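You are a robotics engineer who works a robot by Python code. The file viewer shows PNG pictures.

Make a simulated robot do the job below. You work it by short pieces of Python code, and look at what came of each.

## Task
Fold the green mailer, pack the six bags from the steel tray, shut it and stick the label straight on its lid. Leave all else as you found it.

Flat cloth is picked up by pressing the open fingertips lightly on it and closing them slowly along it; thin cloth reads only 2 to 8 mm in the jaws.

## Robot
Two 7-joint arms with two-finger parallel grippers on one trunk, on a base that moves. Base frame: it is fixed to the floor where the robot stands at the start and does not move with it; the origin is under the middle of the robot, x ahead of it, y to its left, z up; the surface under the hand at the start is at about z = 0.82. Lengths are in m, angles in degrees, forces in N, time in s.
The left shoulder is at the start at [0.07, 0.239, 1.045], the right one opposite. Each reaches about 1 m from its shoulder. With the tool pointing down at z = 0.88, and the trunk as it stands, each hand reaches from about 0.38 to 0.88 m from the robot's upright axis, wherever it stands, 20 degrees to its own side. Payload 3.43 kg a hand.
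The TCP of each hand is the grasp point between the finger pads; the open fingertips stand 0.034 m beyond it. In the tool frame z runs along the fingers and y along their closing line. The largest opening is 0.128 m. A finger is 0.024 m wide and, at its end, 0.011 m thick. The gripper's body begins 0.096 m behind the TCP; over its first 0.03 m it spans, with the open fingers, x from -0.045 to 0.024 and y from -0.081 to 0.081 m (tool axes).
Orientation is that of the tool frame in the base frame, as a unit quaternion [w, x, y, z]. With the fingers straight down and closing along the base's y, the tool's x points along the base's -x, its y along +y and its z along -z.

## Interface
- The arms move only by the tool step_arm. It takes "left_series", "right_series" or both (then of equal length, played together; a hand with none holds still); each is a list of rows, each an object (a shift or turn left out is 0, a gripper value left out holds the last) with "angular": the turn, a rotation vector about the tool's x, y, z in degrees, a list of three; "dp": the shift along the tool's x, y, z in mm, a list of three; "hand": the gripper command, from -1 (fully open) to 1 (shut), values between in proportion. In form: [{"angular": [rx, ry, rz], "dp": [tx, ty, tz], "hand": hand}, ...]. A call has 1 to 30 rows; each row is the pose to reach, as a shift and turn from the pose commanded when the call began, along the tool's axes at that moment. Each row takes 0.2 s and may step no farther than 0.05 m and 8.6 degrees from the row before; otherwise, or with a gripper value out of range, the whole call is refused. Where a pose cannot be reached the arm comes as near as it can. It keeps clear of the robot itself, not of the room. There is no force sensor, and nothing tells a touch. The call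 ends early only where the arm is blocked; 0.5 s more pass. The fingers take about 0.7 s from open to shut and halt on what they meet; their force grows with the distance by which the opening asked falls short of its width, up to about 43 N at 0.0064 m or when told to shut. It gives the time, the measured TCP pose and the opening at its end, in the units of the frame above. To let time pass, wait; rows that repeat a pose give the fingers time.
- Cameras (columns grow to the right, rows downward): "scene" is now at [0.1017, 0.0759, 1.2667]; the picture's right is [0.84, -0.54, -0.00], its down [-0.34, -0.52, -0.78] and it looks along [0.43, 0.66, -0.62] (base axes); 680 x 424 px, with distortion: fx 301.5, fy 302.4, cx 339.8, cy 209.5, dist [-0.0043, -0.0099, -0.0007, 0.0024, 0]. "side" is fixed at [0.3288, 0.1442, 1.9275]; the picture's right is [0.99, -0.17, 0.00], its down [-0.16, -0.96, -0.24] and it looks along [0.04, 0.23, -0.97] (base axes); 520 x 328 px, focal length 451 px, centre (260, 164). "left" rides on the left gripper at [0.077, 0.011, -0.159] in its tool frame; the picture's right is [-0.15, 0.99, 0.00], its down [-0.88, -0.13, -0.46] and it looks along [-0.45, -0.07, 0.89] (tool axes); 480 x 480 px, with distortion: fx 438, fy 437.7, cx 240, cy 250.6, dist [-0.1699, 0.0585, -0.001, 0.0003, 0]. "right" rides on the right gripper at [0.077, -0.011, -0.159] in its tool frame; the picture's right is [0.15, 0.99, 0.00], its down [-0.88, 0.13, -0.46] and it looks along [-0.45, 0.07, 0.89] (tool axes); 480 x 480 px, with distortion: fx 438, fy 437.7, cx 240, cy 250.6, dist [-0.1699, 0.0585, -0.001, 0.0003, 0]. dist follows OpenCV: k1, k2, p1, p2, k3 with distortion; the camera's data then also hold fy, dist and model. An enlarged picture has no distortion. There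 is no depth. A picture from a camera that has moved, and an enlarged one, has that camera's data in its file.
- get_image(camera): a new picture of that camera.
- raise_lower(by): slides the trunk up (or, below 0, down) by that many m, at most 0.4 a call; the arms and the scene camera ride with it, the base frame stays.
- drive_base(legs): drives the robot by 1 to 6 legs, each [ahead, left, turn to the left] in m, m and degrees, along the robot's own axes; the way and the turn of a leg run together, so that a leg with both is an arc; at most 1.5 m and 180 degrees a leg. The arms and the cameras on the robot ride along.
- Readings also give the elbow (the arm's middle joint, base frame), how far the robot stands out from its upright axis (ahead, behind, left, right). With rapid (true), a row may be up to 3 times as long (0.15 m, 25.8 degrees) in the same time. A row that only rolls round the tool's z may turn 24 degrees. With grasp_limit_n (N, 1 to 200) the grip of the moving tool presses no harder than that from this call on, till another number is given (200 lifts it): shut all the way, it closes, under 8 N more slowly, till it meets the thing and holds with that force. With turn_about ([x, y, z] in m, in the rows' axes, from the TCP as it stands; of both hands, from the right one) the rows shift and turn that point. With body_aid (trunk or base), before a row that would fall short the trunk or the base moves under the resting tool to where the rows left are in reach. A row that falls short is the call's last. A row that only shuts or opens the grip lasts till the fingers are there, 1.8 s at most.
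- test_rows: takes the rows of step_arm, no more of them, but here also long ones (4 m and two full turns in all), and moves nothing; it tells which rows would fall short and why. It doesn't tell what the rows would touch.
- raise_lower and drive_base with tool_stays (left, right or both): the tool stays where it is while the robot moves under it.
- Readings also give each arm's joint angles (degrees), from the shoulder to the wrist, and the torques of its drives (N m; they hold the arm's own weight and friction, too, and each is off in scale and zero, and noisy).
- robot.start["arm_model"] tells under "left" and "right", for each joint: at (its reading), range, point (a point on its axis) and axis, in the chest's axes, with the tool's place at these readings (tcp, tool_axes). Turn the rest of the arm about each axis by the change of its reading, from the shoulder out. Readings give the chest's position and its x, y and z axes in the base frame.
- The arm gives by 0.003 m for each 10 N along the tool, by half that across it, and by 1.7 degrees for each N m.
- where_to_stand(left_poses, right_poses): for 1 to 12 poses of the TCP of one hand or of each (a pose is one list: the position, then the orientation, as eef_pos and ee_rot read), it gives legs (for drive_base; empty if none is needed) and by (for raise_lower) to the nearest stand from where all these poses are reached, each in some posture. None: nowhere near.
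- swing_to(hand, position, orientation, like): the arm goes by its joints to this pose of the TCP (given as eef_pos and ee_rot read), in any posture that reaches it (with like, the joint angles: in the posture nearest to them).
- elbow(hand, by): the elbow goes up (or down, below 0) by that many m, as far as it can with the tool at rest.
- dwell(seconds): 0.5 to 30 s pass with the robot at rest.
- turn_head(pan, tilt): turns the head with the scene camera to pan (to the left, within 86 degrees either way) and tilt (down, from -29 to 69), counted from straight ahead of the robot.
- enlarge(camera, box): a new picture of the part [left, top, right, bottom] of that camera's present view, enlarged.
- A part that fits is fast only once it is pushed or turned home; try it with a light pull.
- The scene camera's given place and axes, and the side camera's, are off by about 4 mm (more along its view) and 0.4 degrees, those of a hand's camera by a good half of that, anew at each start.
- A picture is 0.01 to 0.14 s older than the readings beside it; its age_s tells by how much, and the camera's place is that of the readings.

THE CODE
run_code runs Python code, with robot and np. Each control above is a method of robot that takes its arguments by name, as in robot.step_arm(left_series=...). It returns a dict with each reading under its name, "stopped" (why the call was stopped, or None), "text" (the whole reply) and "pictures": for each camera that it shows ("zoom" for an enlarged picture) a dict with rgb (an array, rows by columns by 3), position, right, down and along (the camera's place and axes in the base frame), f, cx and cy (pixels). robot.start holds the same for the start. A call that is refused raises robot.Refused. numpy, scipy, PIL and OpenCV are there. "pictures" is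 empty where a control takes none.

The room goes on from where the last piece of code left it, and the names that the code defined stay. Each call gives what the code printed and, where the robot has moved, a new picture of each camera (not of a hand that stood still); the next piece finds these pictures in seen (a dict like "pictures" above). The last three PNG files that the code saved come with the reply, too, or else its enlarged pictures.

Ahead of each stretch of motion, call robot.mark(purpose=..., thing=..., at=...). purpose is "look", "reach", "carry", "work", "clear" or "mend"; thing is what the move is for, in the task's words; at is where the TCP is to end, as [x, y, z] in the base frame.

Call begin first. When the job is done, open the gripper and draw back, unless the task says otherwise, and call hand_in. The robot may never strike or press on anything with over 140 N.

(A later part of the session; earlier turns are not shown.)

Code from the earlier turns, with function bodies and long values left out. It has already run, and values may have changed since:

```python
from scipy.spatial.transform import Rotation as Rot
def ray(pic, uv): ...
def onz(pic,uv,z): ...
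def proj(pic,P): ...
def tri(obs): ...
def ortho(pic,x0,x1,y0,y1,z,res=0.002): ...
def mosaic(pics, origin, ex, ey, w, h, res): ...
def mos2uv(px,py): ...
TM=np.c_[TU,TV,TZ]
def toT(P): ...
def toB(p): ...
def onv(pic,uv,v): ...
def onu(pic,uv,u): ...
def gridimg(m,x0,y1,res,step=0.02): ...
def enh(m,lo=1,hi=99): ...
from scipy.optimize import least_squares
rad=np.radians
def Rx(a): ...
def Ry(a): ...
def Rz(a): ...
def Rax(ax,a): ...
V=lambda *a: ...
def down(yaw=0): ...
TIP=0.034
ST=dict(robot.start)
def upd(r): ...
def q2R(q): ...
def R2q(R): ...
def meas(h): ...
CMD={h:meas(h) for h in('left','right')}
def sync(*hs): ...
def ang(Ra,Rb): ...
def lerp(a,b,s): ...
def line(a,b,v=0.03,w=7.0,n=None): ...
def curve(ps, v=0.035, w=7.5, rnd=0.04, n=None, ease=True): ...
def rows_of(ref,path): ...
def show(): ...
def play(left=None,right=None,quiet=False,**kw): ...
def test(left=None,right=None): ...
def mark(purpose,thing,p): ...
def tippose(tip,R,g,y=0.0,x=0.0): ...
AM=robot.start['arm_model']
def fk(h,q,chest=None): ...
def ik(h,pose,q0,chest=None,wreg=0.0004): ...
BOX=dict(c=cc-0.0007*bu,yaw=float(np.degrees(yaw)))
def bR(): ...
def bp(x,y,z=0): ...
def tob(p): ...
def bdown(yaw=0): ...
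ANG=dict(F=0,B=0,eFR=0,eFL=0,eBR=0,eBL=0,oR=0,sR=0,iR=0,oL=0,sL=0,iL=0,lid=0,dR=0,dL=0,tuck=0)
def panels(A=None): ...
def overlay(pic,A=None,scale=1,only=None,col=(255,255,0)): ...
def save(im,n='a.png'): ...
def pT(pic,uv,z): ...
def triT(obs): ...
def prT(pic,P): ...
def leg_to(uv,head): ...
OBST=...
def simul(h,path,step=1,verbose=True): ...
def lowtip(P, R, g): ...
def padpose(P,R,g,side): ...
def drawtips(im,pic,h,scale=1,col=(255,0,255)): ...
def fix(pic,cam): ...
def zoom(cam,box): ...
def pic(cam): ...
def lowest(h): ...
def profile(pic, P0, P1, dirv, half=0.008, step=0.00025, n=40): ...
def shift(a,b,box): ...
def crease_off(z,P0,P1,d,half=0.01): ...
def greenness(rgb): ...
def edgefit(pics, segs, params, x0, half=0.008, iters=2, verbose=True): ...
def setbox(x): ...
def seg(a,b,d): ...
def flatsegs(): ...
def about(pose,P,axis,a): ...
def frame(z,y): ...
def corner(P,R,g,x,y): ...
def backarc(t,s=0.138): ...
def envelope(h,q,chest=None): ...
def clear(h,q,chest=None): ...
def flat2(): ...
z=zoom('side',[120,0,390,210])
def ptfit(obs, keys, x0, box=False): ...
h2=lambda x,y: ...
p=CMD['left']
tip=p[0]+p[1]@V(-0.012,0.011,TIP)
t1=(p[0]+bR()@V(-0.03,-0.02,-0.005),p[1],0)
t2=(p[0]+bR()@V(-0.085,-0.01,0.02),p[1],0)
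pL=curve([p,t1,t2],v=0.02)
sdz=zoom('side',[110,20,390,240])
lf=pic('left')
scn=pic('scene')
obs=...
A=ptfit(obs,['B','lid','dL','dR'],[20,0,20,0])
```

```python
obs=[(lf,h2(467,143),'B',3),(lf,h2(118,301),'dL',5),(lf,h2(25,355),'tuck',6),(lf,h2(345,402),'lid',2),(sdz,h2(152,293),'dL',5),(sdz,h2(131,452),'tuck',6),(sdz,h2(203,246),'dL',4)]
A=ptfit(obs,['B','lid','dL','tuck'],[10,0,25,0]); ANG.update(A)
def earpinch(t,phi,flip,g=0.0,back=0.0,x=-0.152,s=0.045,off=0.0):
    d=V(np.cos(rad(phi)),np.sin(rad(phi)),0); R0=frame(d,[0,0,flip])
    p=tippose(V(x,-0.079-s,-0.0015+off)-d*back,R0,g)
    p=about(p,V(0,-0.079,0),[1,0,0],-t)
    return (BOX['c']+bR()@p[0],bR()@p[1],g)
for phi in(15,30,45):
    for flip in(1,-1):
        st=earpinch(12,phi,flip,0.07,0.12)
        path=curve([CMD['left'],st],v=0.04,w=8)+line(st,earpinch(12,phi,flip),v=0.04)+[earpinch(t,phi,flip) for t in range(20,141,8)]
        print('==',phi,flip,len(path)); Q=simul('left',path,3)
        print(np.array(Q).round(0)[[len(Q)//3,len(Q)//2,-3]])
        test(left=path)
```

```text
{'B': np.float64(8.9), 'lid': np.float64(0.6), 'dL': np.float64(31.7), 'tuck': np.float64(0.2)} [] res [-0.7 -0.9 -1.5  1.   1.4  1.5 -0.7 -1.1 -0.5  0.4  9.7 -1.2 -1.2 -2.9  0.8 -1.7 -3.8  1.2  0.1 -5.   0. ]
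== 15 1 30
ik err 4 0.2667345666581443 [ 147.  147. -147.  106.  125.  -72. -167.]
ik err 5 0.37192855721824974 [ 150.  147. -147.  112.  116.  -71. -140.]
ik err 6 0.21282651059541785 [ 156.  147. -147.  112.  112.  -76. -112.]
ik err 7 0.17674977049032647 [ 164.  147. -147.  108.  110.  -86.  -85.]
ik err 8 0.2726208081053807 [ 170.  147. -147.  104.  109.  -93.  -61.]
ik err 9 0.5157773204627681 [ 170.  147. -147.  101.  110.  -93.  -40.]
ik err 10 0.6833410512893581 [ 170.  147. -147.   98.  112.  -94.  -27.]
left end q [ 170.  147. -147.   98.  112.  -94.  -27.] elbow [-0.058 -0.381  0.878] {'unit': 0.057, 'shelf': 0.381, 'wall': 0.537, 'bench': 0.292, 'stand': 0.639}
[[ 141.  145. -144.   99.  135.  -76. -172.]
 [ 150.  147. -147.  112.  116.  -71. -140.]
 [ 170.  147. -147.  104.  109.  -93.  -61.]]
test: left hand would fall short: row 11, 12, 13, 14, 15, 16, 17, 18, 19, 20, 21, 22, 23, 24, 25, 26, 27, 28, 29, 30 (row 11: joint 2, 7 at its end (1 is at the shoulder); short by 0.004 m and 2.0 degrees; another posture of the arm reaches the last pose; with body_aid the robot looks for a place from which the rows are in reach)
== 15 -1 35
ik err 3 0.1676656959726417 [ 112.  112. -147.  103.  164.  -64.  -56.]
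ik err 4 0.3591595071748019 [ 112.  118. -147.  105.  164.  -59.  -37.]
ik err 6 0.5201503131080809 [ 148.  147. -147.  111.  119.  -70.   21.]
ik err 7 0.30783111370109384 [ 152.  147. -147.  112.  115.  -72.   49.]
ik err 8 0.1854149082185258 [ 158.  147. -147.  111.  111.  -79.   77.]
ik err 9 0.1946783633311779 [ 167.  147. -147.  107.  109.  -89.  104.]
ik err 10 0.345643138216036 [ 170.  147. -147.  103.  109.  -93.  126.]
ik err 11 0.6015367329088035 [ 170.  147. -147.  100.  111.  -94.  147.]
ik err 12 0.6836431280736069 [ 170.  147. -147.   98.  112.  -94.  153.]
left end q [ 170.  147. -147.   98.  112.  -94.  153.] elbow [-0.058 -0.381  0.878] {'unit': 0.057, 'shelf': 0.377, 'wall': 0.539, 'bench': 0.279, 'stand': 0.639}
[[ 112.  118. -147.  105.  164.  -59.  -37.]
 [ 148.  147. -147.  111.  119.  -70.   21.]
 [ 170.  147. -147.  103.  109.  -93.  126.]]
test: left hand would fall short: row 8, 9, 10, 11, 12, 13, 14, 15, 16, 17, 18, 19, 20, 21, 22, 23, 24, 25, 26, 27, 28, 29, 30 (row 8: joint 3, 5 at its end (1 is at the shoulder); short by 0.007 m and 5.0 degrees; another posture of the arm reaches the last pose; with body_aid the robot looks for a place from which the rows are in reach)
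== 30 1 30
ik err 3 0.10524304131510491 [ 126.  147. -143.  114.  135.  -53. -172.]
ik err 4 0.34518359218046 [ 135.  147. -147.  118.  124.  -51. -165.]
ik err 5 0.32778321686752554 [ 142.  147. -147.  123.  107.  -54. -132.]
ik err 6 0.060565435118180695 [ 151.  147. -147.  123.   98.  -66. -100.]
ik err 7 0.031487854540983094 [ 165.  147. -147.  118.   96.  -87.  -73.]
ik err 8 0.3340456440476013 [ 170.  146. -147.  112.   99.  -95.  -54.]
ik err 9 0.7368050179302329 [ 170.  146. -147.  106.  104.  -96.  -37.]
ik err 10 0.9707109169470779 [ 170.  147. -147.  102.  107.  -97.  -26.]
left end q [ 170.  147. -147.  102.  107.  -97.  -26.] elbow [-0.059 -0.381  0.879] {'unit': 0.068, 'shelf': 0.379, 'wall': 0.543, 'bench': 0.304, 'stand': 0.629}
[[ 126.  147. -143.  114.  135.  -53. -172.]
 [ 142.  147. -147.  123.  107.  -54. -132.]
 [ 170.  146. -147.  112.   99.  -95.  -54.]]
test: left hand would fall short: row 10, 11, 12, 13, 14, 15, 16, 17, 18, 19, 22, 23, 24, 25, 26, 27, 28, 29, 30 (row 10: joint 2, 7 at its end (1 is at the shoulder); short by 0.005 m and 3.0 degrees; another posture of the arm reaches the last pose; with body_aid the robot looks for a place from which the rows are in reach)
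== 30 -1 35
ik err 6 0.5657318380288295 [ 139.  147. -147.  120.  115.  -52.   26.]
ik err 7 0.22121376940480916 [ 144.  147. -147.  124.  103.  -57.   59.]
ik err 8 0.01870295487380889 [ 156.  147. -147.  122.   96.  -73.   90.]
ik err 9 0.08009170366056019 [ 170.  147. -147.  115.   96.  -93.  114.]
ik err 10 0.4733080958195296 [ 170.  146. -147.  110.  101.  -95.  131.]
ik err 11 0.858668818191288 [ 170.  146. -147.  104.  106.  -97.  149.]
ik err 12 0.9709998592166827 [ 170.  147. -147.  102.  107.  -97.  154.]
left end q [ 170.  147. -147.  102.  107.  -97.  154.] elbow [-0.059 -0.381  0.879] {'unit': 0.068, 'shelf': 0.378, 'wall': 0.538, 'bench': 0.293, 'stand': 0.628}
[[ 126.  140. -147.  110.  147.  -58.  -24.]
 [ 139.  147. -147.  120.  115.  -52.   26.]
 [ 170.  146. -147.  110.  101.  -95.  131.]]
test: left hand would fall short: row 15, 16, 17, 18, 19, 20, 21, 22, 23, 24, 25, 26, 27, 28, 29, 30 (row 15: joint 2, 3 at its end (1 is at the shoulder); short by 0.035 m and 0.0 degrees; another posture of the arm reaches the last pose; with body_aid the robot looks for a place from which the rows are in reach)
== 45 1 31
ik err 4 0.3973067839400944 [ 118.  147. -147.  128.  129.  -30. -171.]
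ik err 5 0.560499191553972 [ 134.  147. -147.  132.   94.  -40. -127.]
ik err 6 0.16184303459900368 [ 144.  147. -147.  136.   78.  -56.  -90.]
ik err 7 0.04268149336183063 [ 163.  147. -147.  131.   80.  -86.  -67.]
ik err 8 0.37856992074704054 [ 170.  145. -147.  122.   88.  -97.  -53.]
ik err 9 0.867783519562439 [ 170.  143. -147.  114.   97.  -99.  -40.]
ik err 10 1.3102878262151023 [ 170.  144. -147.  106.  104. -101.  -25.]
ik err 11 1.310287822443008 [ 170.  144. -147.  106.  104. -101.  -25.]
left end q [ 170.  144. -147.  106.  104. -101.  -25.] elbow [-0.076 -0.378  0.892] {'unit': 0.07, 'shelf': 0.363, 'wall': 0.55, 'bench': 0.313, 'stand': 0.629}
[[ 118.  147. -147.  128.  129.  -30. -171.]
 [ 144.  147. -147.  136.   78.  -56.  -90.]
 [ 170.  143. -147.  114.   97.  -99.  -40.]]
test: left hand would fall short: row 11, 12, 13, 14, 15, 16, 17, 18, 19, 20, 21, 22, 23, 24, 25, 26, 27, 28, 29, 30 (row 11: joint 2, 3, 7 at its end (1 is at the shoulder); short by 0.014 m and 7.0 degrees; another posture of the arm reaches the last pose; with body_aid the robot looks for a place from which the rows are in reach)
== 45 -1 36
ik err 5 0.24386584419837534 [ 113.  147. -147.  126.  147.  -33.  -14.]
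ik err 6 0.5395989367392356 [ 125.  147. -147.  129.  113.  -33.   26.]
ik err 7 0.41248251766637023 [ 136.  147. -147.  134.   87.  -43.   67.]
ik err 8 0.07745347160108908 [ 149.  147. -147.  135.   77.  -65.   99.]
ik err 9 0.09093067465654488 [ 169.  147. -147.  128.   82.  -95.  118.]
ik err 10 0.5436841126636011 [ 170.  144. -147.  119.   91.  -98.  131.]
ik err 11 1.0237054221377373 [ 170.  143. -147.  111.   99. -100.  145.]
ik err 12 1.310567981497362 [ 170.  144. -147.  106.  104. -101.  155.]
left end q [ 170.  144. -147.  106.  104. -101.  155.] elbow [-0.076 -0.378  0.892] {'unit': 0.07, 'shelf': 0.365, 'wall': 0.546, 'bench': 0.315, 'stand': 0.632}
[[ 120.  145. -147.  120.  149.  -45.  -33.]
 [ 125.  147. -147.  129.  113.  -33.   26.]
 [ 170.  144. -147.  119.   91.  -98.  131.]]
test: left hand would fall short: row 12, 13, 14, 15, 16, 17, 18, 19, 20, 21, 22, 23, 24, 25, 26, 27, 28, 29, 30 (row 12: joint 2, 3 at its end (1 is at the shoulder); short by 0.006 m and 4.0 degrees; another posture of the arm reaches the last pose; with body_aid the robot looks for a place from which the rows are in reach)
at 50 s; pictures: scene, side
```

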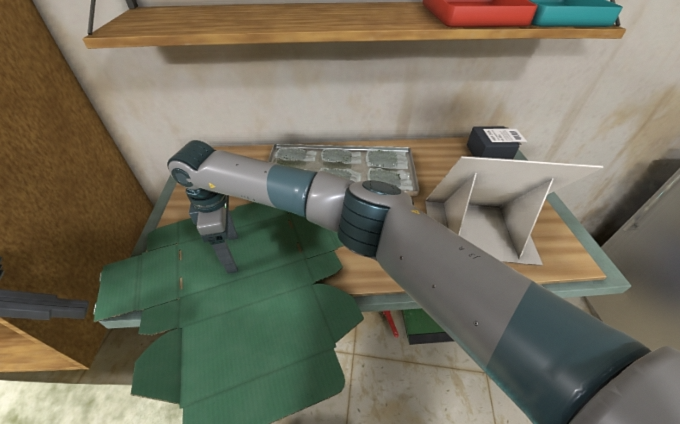

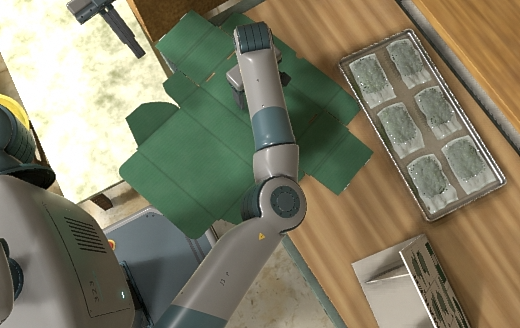

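```python
def handpts(pose):
    t,R,g=pose; pts=[]
    for x in np.linspace(-.045,.024,4):
        for y in np.linspace(-.081,.081,9):
            for z in(-.096,-.125,-.15): pts.append((t+R@V(x,y,z),0.003))
    for s in(1,-1):
        for z in np.linspace(-.09,.028,9): pts.append((t+R@V(0,s*(g/2+(.0055 if z>0 else .009)),z),0.012))
    for z in(-.17,-.2,-.236): pts.append((t+R@V(0,0,z),0.04))
    pts.append((t+R@V(.083,0,-.172),0.028))
    return np.array([p for p,r in pts]),np.array([r for p,r in pts])
def handgap(a,b):
    A,ra=handpts(a); B,rb=handpts(b)
    return float((np.linalg.norm(A[:,None]-B[None],axis=2)-ra[:,None]-rb[None]).min())
print(tob(meas('right')[0]))
X=-0.128; GC=0.084
R1=bR()@Rx(-4)@down(-90)
st=padpose(bp(X,0.164,-0.0045),R1,0.128,1)
pA=curve([CMD['left'],(V(0.01,0.09,0.985),lerp(CMD['left'],st,0.6)[1],0.1),padpose(bp(X,0.166,0.035),R1,0.128,1),padpose(bp(X,0.165,0.008),R1,0.128,1)],v=0.035,w=8,rnd=[0.05,0.02])
def farc(t):
    dr=np.interp(t,[0,30,45,60,80],[0.0165,0.0145,0.011,0.008,0.005]); rr=0.081-dr
    return padpose(bp(X,0.079+rr*np.cos(rad(t)),-0.002+0.081*np.sin(rad(t))-dr*np.sin(rad(t))),R1,GC,1)
print([round(handgap(p,meas('right')),3) for p in pA[::2]+[farc(t) for t in(0,30,60,80)]])
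Q=simul('left',pA,2); print(np.array(Q).round(0)[::2]); test(left=pA)
```

```text
[-0.0174 -0.0014  0.0338]
[0.156, 0.138, 0.128, 0.105, 0.041, 0.02, 0.019, 0.02, 0.02, 0.023]
left end q [  86.   53. -101.   87.   92.  -78.  -35.] elbow [-0.11  -0.063  1.202] {'unit': 0.064, 'shelf': 0.125, 'wall': 0.316, 'bench': 0.396, 'stand': 0.567}
[[  80.  104. -100.  114.  143.  -60.  -91.]
 [  87.   83.  -93.  106.  112.  -71.  -54.]
 [  89.   59.  -99.   92.   95.  -79.  -37.]
 [  86.   53. -101.   87.   92.  -78.  -35.]]
test: every row is in reach
at 50 s; pictures: scene, side
```

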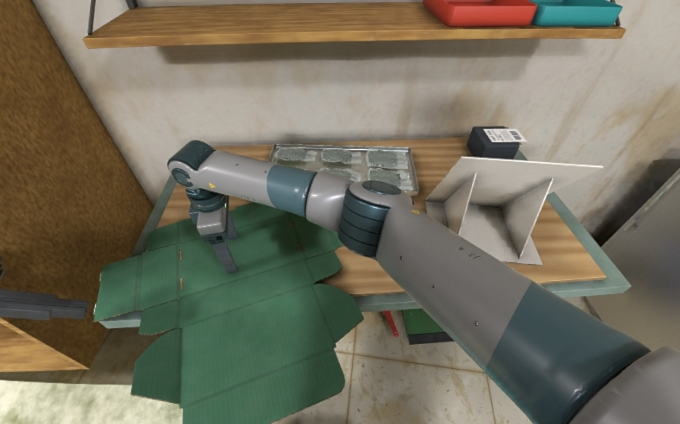

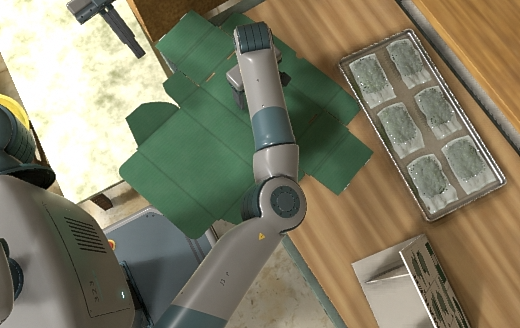

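```python
mark('reach','front wall of the mailer',pA[-1][0])
r=play(left=pA); print(ST['left_joint torques'])
zl=zoom('left',[140,60,440,360])
o,c=profile(zl,bp(-0.14,0.160),bp(-0.09,0.160),bR()[:,1]); g=greenness(c); print('edge',o[np.argmin(np.gradient(g))],'crease',crease_off(zl,bp(-0.14,0.079),bp(-0.09,0.079),bR()[:,1]))
save(drawtips(overlay(zl,scale=2),zl,'left',2),'a.png')
```

```text
left p [0.0737 0.1967 0.8801] err mm [-0.1  1.7 -1.3] rot err [-0.4  0.  -0.1] gap 0.1278 elbow [-0.113 -0.065  1.183] q [81.5, 54.3, -93.1, 88.3, 88.6, -82.2, -34.6]
right p [0.21   0.1268 0.8688] err mm [-0.5  1.3  7.8] rot err [0.  0.  0.2] gap 0.0897 elbow [ 0.516 -0.024  1.099] q [70.8, -21.2, -79.7, 55.2, -114.8, 93.4, 150.9]
[23.29, -0.89, 8.88, -1.03, -0.3, 0.05, 0.27]
edge -0.0004999999999999935 crease 0.0002500000000000089
at 53 s; pictures: scene, left, side, a.png
```

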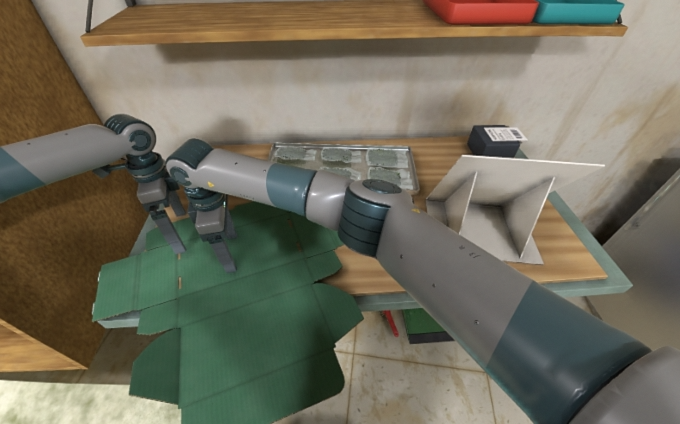

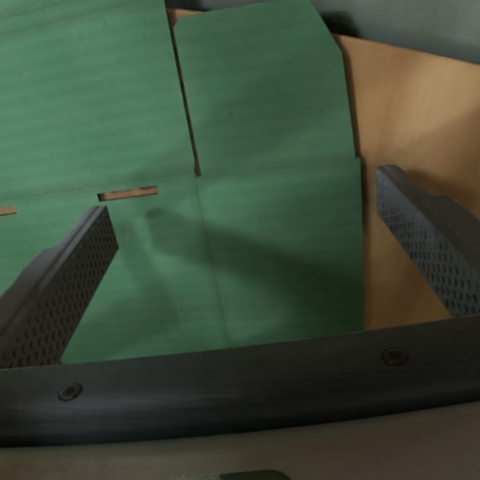

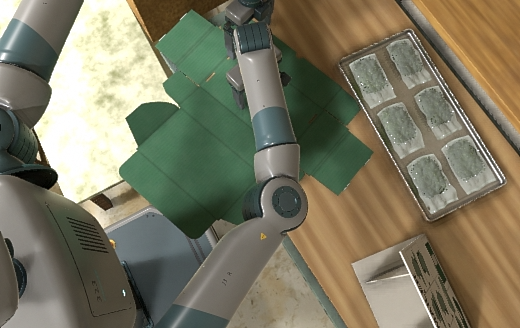

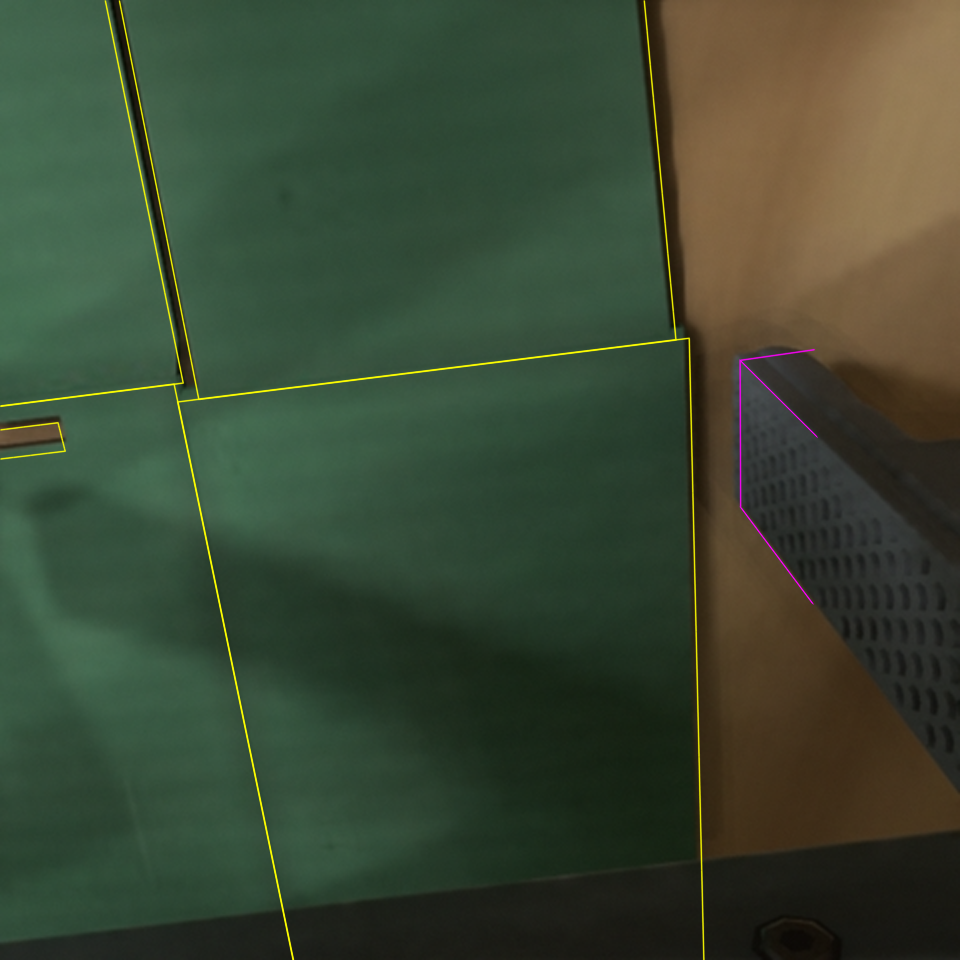

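```python
X=-0.126
st=padpose(bp(X,0.165,-0.0035),R1,0.128,1)
mark('work','front wall of the mailer',farc(80)[0])
r=play(left=line(CMD['left'],st,v=0.004),quiet=True); print(lowest('left'))
r=play(left=[(st[0],st[1],GC)]*2,grasp_limit_n=8); print(ST['left_joint torques'])
r=play(left=[farc(t) for t in(1.5,4,8,12,17,22)]); print(ST['left_joint torques'])
z=zoom('left',[200,60,480,340]); save(drawtips(overlay(z,dict(F=22),scale=2),z,'left',2),'a.png')
```

```text
0.8328796865970972
left p [0.0741 0.1972 0.87  ] err mm [-1.6  1.6  0.1] rot err [0.4 0.3 0.4] gap 0.0848 elbow [-0.113 -0.066  1.175] q [80.4, 54.0, -93.0, 88.4, 87.2, -81.1, -33.5]
right p [0.2088 0.1253 0.8697] err mm [-1.7 -0.2  8.7] rot err [0.  0.  0.4] gap 0.0898 elbow [ 0.516 -0.024  1.099] q [70.7, -21.1, -79.7, 55.6, -114.8, 93.4, 151.2]
[20.4, -2.07, 6.9, 0.92, 1.52, -0.93, 0.1]
left p [0.0779 0.1925 0.8926] err mm [ 1.3 -0.4 -2. ] rot err [-0.2  0.2 -0. ] gap 0.0838 elbow [-0.114 -0.072  1.185] q [82.0, 54.7, -92.1, 89.9, 88.5, -83.8, -33.2]
right p [0.2088 0.1253 0.8697] err mm [-1.7 -0.2  8.7] rot err [0.  0.  0.4] gap 0.0898 elbow [ 0.516 -0.024  1.099] q [70.7, -21.2, -79.7, 55.3, -114.8, 93.3, 151.0]
[23.64, 0.25, 8.63, -1.1, -0.17, -0.03, 0.37]
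at 59 s; pictures: scene, left, side, a.png
```

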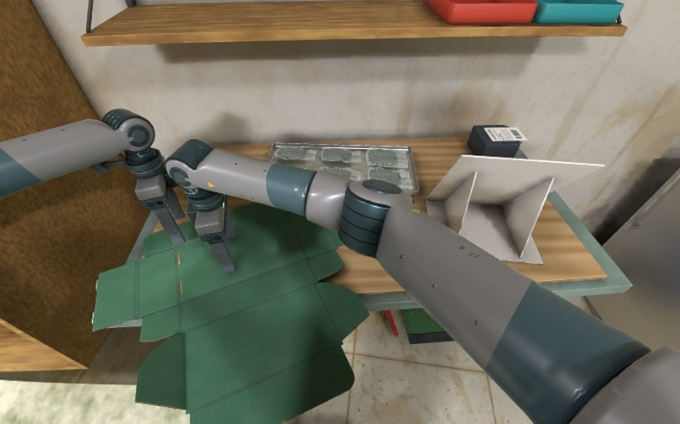

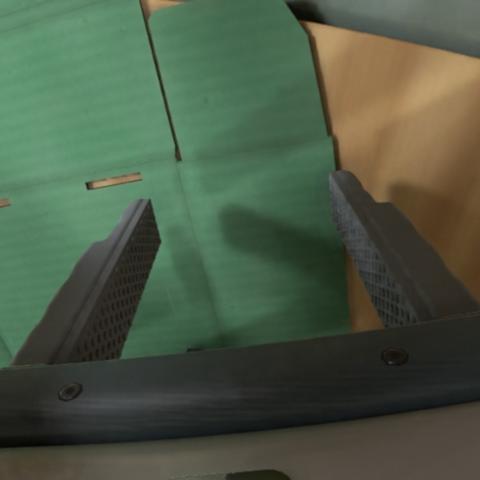

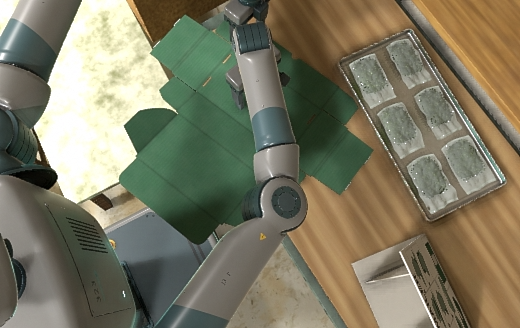

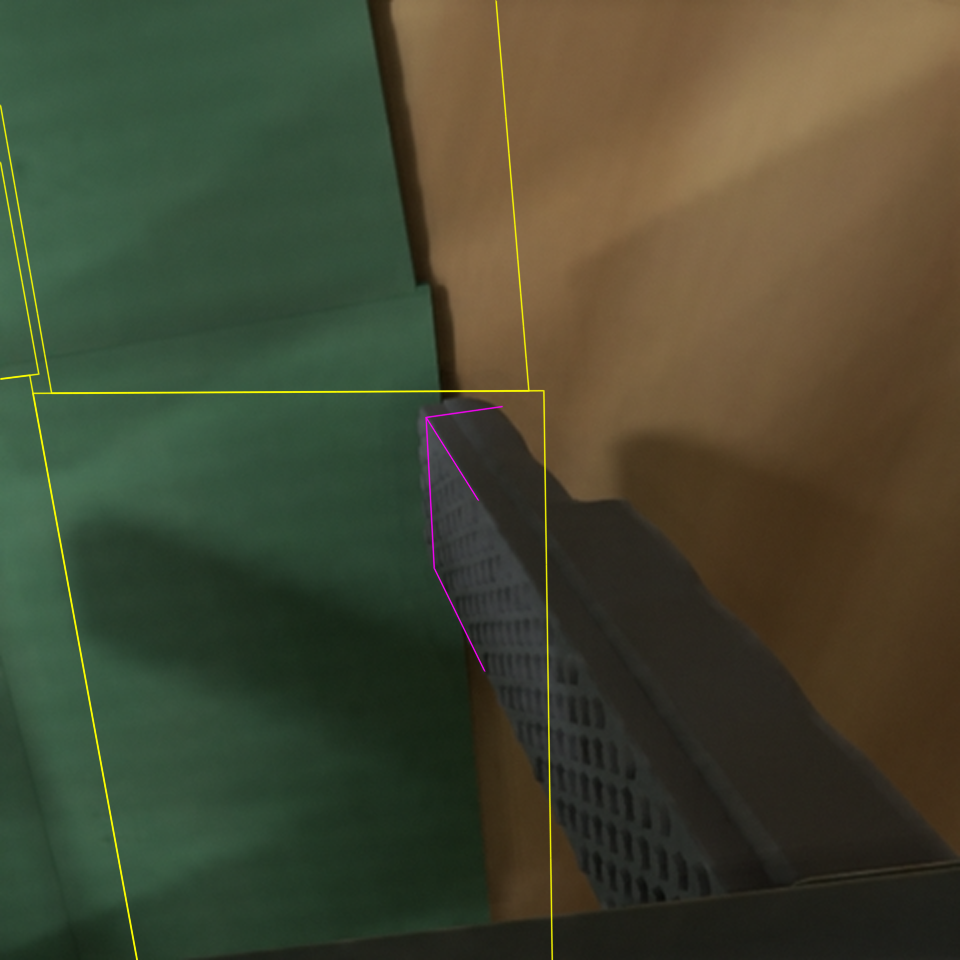

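```python
sd=[zoom('side',b) for b in([120,0,300,114],[120,80,320,206],[250,80,400,200])]
def flat3(): return [s for i,s in enumerate(flatsegs()) if i%8 in(0,1,2,3,5)]
x=edgefit(sd,flat3,setbox,[0.229,0.128,20],half=0.015,iters=3)
# fast IK
def fkj(h,q,chest=None):
    m=AM[h]; R=np.eye(3); t=np.zeros(3); pts=[]; axs=[]
    for i in range(7):
        p=np.array(m['point'][i]); a=np.array(m['axis'][i]); a=a/np.linalg.norm(a); pts.append(R@p+t); axs.append(R@a)
        th=rad(q[i]-m['at'][i]); K=np.array([[0,-a[2],a[1]],[a[2],0,-a[0]],[-a[1],a[0],0]]); Ri=np.eye(3)+np.sin(th)*K+(1-np.cos(th))*K@K
        t=t+R@(p-Ri@p); R=R@Ri
    pts.append(R@np.array(m['tcp'])+t); Rt=R@np.array(m['tool_axes']).T
    cp,cR=chest if chest is not None else (V(*ST['chest position']),np.array(ST['chest axes']).T)
    W=TM.T@cR
    return toT(np.array(pts)@cR.T+cp), W@Rt, np.array(axs)@W.T
def fk(h,q,chest=None): return fkj(h,q,chest)[:2]
def ik(h,pose,q0,chest=None,wreg=None):
    lo,hi=np.array(AM[h]['range']).T; q=np.clip(np.array(q0,float),lo,hi)
    for it in range(40):
        P,R,Ax=fkj(h,q,chest); e=np.r_[(pose[0]-P[7])*5,Rot.from_matrix(pose[1]@R.T).as_rotvec()]
        if np.linalg.norm(e)<2e-4: break
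        J=np.r_[np.cross(Ax,P[7]-P[:7]).T*5,Ax.T]; free=np.ones(7,bool)
        for k in range(3):
            Jf=J*free; dq=np.degrees(Jf.T@np.linalg.solve(Jf@Jf.T+1e-3*np.eye(6),e)); bad=((q<=lo)&(dq<0))|((q>=hi)&(dq>0))
            if not bad.any(): break
            free&=~bad
        dq*=min(1,15/max(1e-9,abs(dq).max())); q=np.clip(q+dq,lo,hi)
    return q,float(np.linalg.norm(e))*2
def track(h,path,q,chest=None):
    Q=[];E=[];cl={}
    for p in path:
        q,e=ik(h,p,q,chest); Q.append(q); E.append(e)
        for k,v in clear(h,q,chest).items(): cl[k]=min(cl.get(k,9),round(float(v),3))
    lo,hi=np.array(AM[h]['range']).T; Q=np.array(Q)
    return Q,max(E),np.minimum(Q-lo,hi-Q).min(0),cl
rng=np.random.default_rng(0)
for phi in(0,20):
  for flip in(1,-1):
    path=[earpinch(9,phi,flip,0.05,0.06,x=-0.18,s=0.05)]+[earpinch(t,phi,flip,x=-0.18,s=0.05) for t in range(9,161,10)]
    seen_=[]
    for k in range(40):
        q,e=ik('left',path[0],[rng.uniform(-40,60),rng.uniform(20,80),rng.uniform(-90,40),100,rng.uniform(-150,150),rng.choice([-70,70]),rng.uniform(-150,150)])
        if e>0.01 or q[1]>88: continue
        Q,E,m,cl=track('left',path,q)
        if E<0.01: seen_.append((m.min(),Q,cl))
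    seen_.sort(key=lambda t:-t[0]); print('phi',phi,'flip',flip,len(seen_))
    for sg in(1,-1):
        for m,Q,cl in [s for s in seen_ if np.sign(s[1][0][5])==sg][:2]: print('  ',round(m),Q[0].round(0),Q[-1].round(0),fk('left',Q[0])[0][3].round(2),cl['unit'])
```

```text
fit [ 0.2288  0.1241 19.4028] 7 res mm [-0.   0.5  0.4  0.2  0.1  0.4  0.5]
phi 0 flip 1 18
   42 [-13.  82. -48.  90.  17.  73. -56.] [ 14.  76. -61.  85.  12.  67. 108.] [-0.23 -0.33  1.14] 0.043
   40 [ 26.  84. -92.  90.  23.  75. -62.] [ 44.  78. -98.  85.  23.  70.  99.] [-0.23 -0.3   1.15] 0.043
   6 [ -15.   22.   46.   90.  117. -108. -166.] [-13.  43.  14.  85. 136. -80. -28.] [ 0.01 -0.43  0.84] 0.043
   0 [ -22.   29.   37.   90.  125.  -97. -172.] [-15.  56.  -1.  85. 154. -71. -41.] [-0.04 -0.46  0.87] 0.043
phi 0 flip -1 18
   5 [ -16.   24.   44.   90.  -61.  105. -167.] [-14.  47.  10.  85. -39.  77. -31.] [-0.01 -0.44  0.85] 0.043
   3 [ -19.   26.   41.   90.  -58.  101. -169.] [-15.  51.   5.  85. -33.  74. -36.] [-0.02 -0.45  0.86] 0.043
   9 [  44.   83. -113.   90. -154.  -76.  -64.] [  61.   76. -120.   85. -151.  -72.   94.] [-0.22 -0.29  1.16] 0.043
   0 [-27.  36.  29.  90. 134. -89.   1.] [-14.  62. -11.  85. 164. -68. 131.] [-0.08 -0.47  0.91] 0.043
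phi 20 flip 1 7
   25 [-32.  17.  46. 107. -60.  81.  12.] [  3.  57. -11.  75. -39.  90. 146.] [ 0.03 -0.55  0.87] 0.017
   23 [-39.  25.  38. 107. -51.  70.   5.] [  8.  64. -27.  75. -28.  85. 138.] [-0.02 -0.57  0.91] 0.017
   8 [ -19.    7.   59.  107.  109.  -99. -160.] [   5.   39.   16.   75.  119. -107.  -19.] [ 0.1  -0.48  0.82] 0.017
   8 [ -26.   12.   52.  107.  115.  -89. -164.] [  3.  49.   2.  75. 131. -97. -27.] [ 0.07 -0.52  0.84] 0.017
phi 20 flip -1 18
   7 [ -18.    6.   60.  107.  -72.  101. -159.] [  5.  38.  18.  75. -63. 108. -19.] [ 0.11 -0.47  0.81] 0.017
   3 [ -34.   18.   44.  107.  -58.   79. -169.] [  4.  58. -14.  75. -36.  89. -36.] [ 0.02 -0.55  0.88] 0.017
   20 [-28.  13.  50. 107. 116. -87.  15.] [  3.  51.  -1.  75. 134. -95. 152.] [ 0.06 -0.53  0.85] 0.017
   1 [-44.  30.  33. 107. 136. -64.  -2.] [ 11.  66. -33.  75. 156. -84. 136.] [-0.06 -0.58  0.94] 0.017
at 59 s; pictures: 118_zoom.png, 119_zoom.png, 120_zoom.png
```

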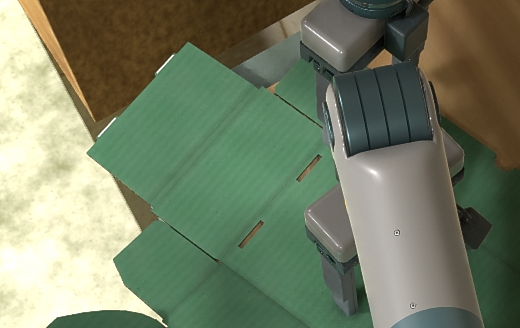

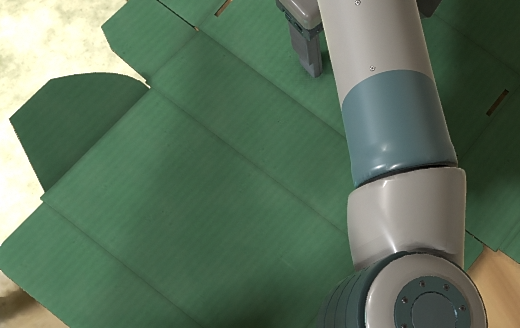

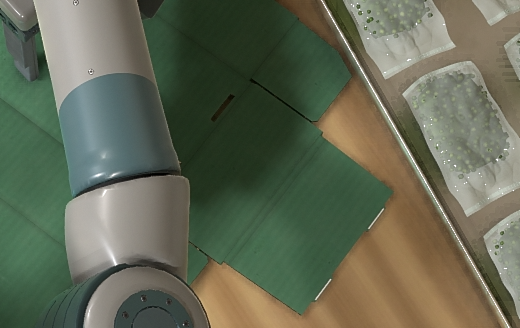

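```python
def swivel(h,q,dz,chest=None):
    P,R=fk(h,q,chest); pose=(P[7],R,0); z0=P[3][2]; lo,hi=np.array(AM[h]['range']).T
    for k in range(200):
        P,R,Ax=fkj(h,q,chest)
        if (P[3][2]-z0-dz)*np.sign(dz)>=0: break
        J=np.r_[np.cross(Ax,P[7]-P[:7]).T,Ax.T]; n=np.linalg.svd(J)[2][-1]
        if (fk(h,q+n*0.5,chest)[0][3][2]-P[3][2])*dz<0: n=-n
        q2,e=ik(h,pose,q+n*3,chest)
        if ((q2<=lo+3)|(q2>=hi-3)).any(): break
        q=q2
    return q
EP=lambda t,g=0.0,back=0.0,off=0.0: earpinch(t,0,-1,g,back,x=-0.19,s=0.05,off=off)
pre=EP(9,0.045,0.055)
for s,P in((0.55,V(0.05,0.04,0.96)),(0.7,V(0.05,0.02,0.96)),(0.8,V(0.06,0.0,0.95))):
    P1=(P,lerp(CMD['left'],pre,s)[1],0.06)
    pA=curve([CMD['left'],(CMD['left'][0]+V(-0.01,-0.02,0.05),lerp(CMD['left'],pre,0.1)[1],0.08),P1],v=0.035,w=8)
    Q,E,m,cl=track('left',pA,V(*ST['left_joint angles'])); print(s,Q[-1].round(0),round(E,3),cl['unit'],fk('left',Q[-1])[0][3].round(2))
    q=swivel('left',Q[-1],-0.27); print('  low',q.round(0),fk('left',q)[0][3].round(2))
    pB=curve([P1,(pre[0]+V(-0.01,-0.01,0.05),pre[1],0.045),pre],v=0.03)+line(pre,EP(9,0.045))+[EP(t) for t in range(9,156,10)]
    Q,E,m,cl=track('left',pB,q); print('  ',round(E,3),m.round(0),cl,Q[-16].round(0),Q[-1].round(0))
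```

```text
0.55 [ 68.  81. -85.  96. 143. -73. -25.] 0.0 0.058 [-0.22 -0.24  1.19]
  low [  15.   50.   10.   96.  110. -110.    1.] [-0.13 -0.24  0.97]
   0.0 [ 43.  48. 106.  45.  13.   6.  40.] {'unit': 0.02, 'shelf': 0.298, 'wall': 0.495, 'bench': 0.265, 'stand': 0.609} [-20.  25.  35.  96. 122. -94.  11.] [-17.  54.   4.  86. 151. -73. 132.]
0.7 [ 61.  86. -86.  97. 160. -67. -29.] 0.0 0.046 [-0.23 -0.28  1.19]
  low [   6.   42.   24.   97.  114. -109.   13.] [-0.1  -0.28  0.92]
   0.0 [ 46.  44. 102.  46.  22.   7.  33.] {'unit': 0.026, 'shelf': 0.332, 'wall': 0.542, 'bench': 0.265, 'stand': 0.615} [-16.  21.  39.  96. 117. -99.  15.] [-16.  48.  11.  86. 142. -77. 139.]
0.8 [-15.  83. -12. 100. 164. -64. -26.] 0.0 0.047 [-0.23 -0.32  1.16]
  low [-15.  83. -12. 100. 164. -64. -26.] [-0.23 -0.32  1.16]
   0.0 [ 19.  66. 130.  44.   0.  41.  51.] {'unit': 0.041, 'shelf': 0.363, 'wall': 0.542, 'bench': 0.265, 'stand': 0.617} [-35.  58.   3.  96. 160. -66. -22.] [-17.  63.  -8.  86. 164. -69. 121.]
at 59 s; pictures: none, as the robot has not moved
```

```python
P1=(V(0.05,0.035,0.96),lerp(CMD['left'],pre,0.55)[1],0.05)
pL=curve([CMD['left'],(CMD['left'][0]+V(-0.015,-0.02,0.05),lerp(CMD['left'],pre,0.1)[1],0.08),P1],v=0.035,w=8)
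a=CMD['right']
pR=curve([a,(a[0]+V(0.01,0,0.05),a[1],0.08),(V(0.42,0.07,0.97),Rz(45)@a[1],0.06),(V(0.62,-0.03,1.0),Rz(115)@a[1],0.06)],v=0.04,w=8.2,rnd=[0.03,0.08])
Q,E,m,cl=track('right',pR,V(*ST['right_joint angles'])); print(len(pL),len(pR),Q[-1].round(0),E,cl,fk('right',Q[-1])[0][3])
print(min(handgap(p,q) for p,q in zip(pL,pR)))
mark('reach','back wall of the mailer',P1[0])
r=play(left=pL,right=pR,grasp_limit_n=200)
r=upd(robot.elbow(hand='left',by=-0.21)); print(r['stopped'],r['text'][:200]); show()
pB=curve([P1,(pre[0]+V(-0.01,-0.01,0.05),pre[1],0.045),pre],v=0.03)
test(left=pB+line(pre,EP(9,0.045))+[EP(t) for t in range(9,156,10)])
```

```text
10 17 [ 77.  39. -71. 132. -91. 105.  54.] 0.0002170917663867656 {'unit': 0.413, 'shelf': 0.19, 'wall': 0.401, 'bench': 0.38, 'stand': 0.061} [ 0.9433 -0.0813  1.1512]
0.028240590092567915
left p [0.0496 0.0345 0.9597] err mm [-0.4 -0.5 -0.3] rot err [-0.   0.1  0.1] gap 0.0502 elbow [-0.217 -0.249  1.195] q [67.2, 82.5, -84.0, 97.5, 142.5, -72.4, -24.9]
right p [ 0.6188 -0.0307  1.0005] err mm [-1.2 -0.7  0.5] rot err [-0.   0.2 -0.2] gap 0.0608 elbow [ 0.954 -0.083  1.184] q [81.9, 40.6, -77.5, 133.2, -89.9, 99.2, 54.3]
None time: 66.6
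left_eef_pos: [0.2426, 0.7095, 0.96]
left_ee_rot: [0.121, 0.029, 0.885, -0.448]
left_finger_gap: 0.0502
left_joint angles: [11.5, 54.6, 6.8, 97.5, 113.3, -104.0, -0.8]
left_joint torques: [
left p [0.0501 0.0348 0.96  ] err mm [ 0.1 -0.2  0. ] rot err [-0.1 -0.1  0. ] gap 0.0502 elbow [-0.153 -0.26   0.993] q [11.5, 54.6, 6.8, 97.5, 113.3, -104.0, -0.8]
right p [ 0.6189 -0.0305  1.0004] err mm [-1.1 -0.5  0.4] rot err [-0.   0.2 -0.2] gap 0.0608 elbow [ 0.955 -0.081  1.186] q [82.1, 40.7, -78.1, 133.2, -90.0, 98.8, 54.3]
test: every row is in reach
at 67 s; pictures: scene, right, left, side
```

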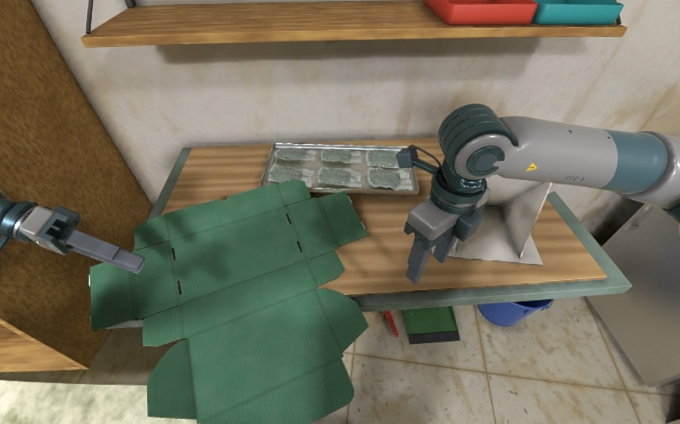

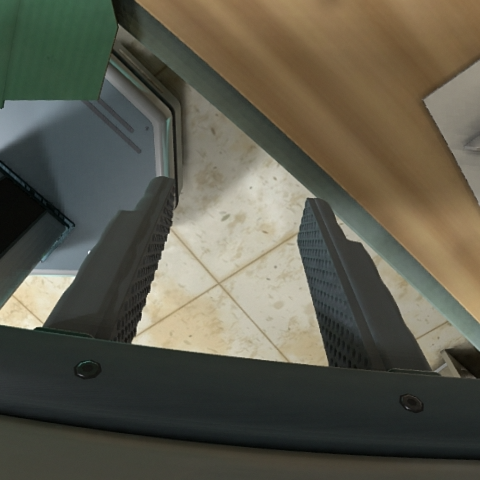

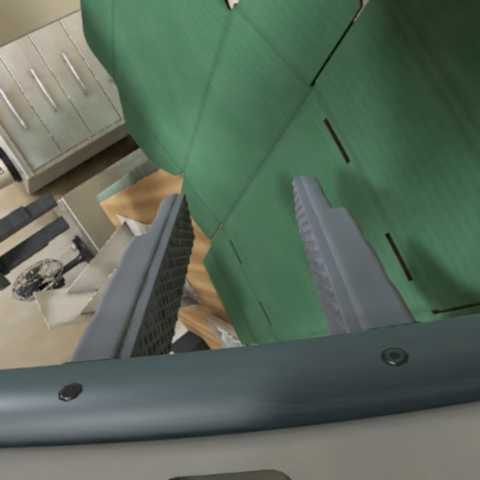

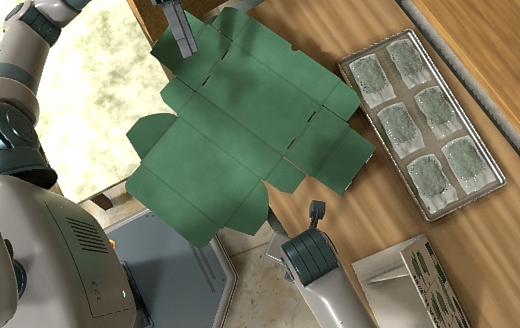

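```python
_panels=panels
def panels(A=None):
    A={**ANG,**(A or {})}; P=_panels(A); t=A.get('tilt',0)
    if t:
        R=Rax(bR()[:,0],t); o=bp(0,-0.079,-0.003); P={k:(v-o)@R.T+o for k,v in P.items()}
    return P
sdz=zoom('side',[110,0,390,250]); lf=pic('left'); scn=pic('scene')
ANG.update(tilt=14,B=12,lid=0)
save(overlay(sdz,scale=2),'a.png'); save(overlay(lf,scale=2),'b.png'); save(overlay(scn,scale=2),'c.png')
```

```text
at 67 s; pictures: a.png, b.png, c.png
```

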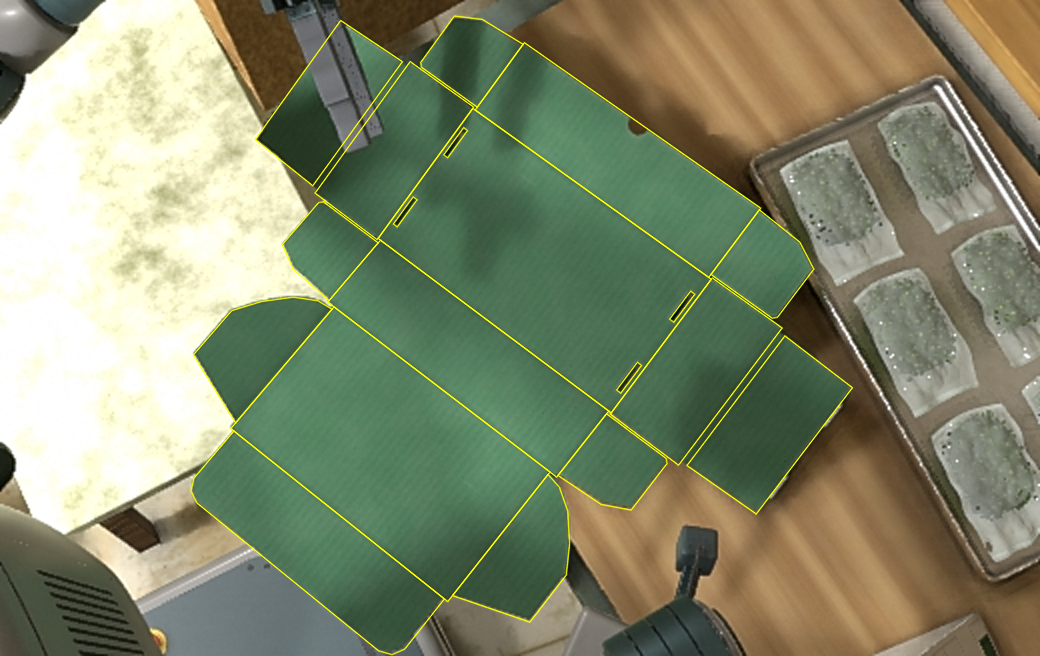

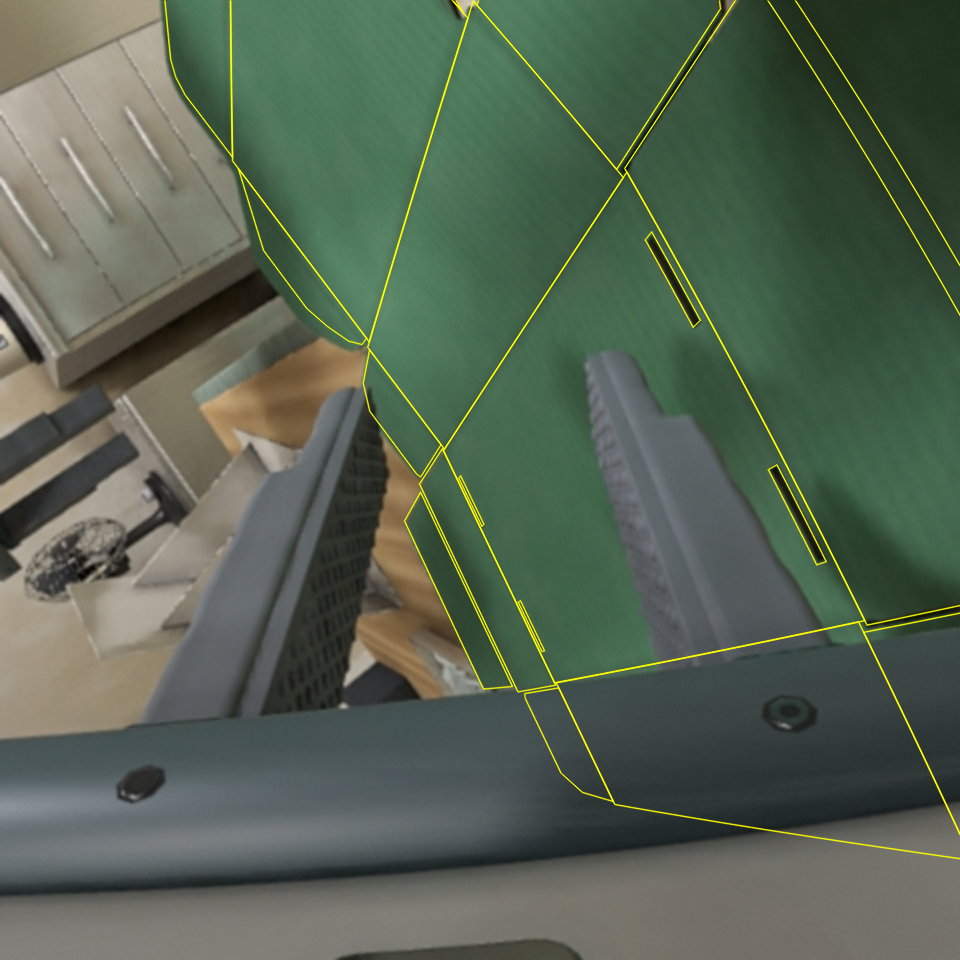

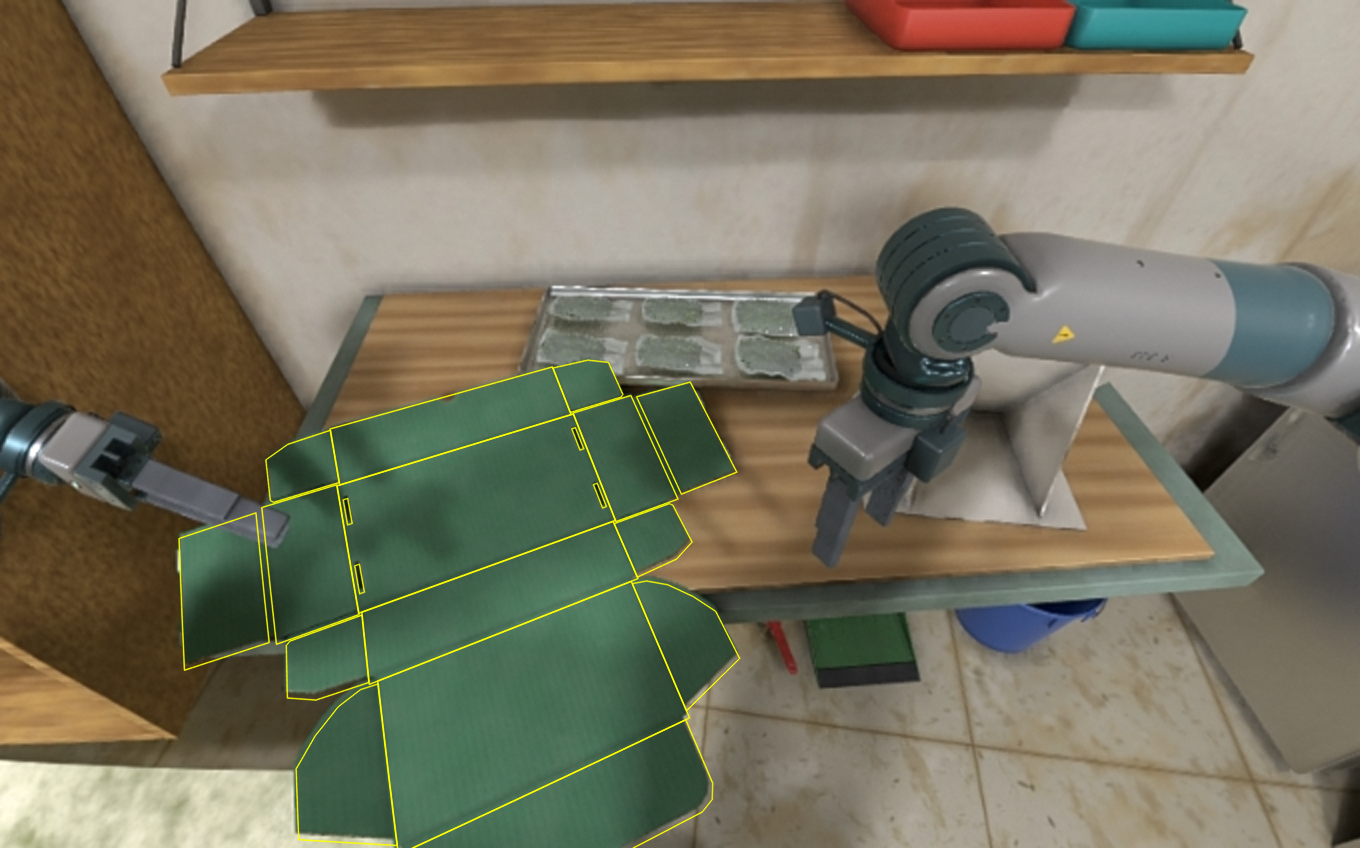

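```python
pre=EP(0,0.036,0.05,off=0.003)
pB=curve([CMD['left'],(pre[0]+V(-0.012,-0.005,0.055),EP(6)[1],0.04),pre,EP(0,0.036,0,off=0.002)],v=0.025,w=7,rnd=[0.04,0.012])
Q,E,m,cl=track('left',pB,V(*ST['left_joint angles'])); print(E,cl)
mark('reach','back wall of the mailer',pB[-1][0])
r=play(left=pB); print(ST['left_joint torques'])
```

```text
8.044241327385337e-05 {'unit': 0.023, 'shelf': 0.302, 'wall': 0.498, 'bench': 0.265, 'stand': 0.61}
left p [ 0.0607 -0.0732  0.8354] err mm [ 0.4 -1.2 -0.1] rot err [-0.3  0.  -0.1] gap 0.0362 elbow [-0.056 -0.47   0.887] q [-24.6, 31.6, 27.6, 95.5, 128.2, -86.1, -4.1]
right p [ 0.6191 -0.0308  1.0005] err mm [-0.9 -0.8  0.5] rot err [ 0.1  0.2 -0.2] gap 0.0608 elbow [ 0.949 -0.084  1.185] q [82.2, 40.7, -78.1, 133.0, -89.9, 98.8, 54.1]
[0.7, 13.31, 5.27, 4.33, 1.02, -0.04, 0.14]
at 70 s; pictures: scene, left, side
```

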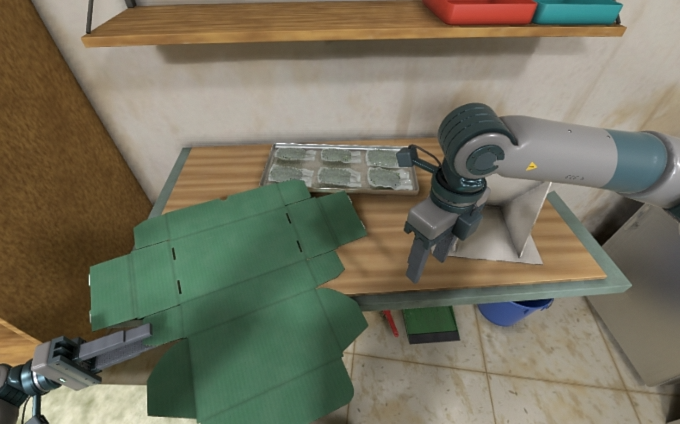

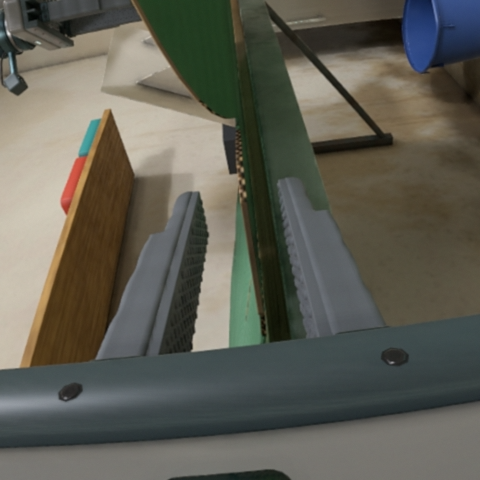

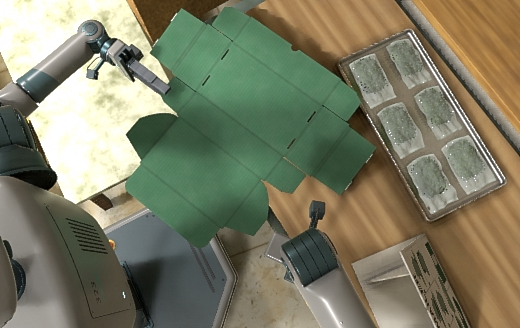

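```python
ts=[3,8]+list(np.linspace(15,129,16))+[133,135]
pL=[EP(t) for t in ts]
mark('work','back wall of the mailer',pL[-1][0])
r=play(left=[EP(0,0.0,0,off=0.001)]*2,quiet=True); print(ST['left_finger_gap'],ST['left_joint torques'])
r=play(left=pL); print(ST['left_joint torques'])
ANG.update(tilt=0,B=135)
```

```text
0.0017 [2.26, 12.63, 5.57, 4.17, 1.03, -0.09, 0.16]
left p [0.0326 0.0069 0.8714] err mm [ 0.2 -0.6 -0. ] rot err [ 0.3 -0.  -0.1] gap 0.0017 elbow [-0.137 -0.397  0.95 ] q [-18.4, 48.6, 12.3, 88.5, 143.4, -75.6, 124.2]
right p [ 0.6187 -0.0308  1.0005] err mm [-1.3 -0.8  0.5] rot err [-0.   0.2 -0.2] gap 0.0608 elbow [ 0.949 -0.085  1.186] q [82.2, 40.7, -78.1, 133.1, -89.9, 98.8, 54.2]
[4.6, 16.99, 6.52, 3.24, 0.71, -0.05, 0.48]
at 75 s; pictures: scene, left, side
```

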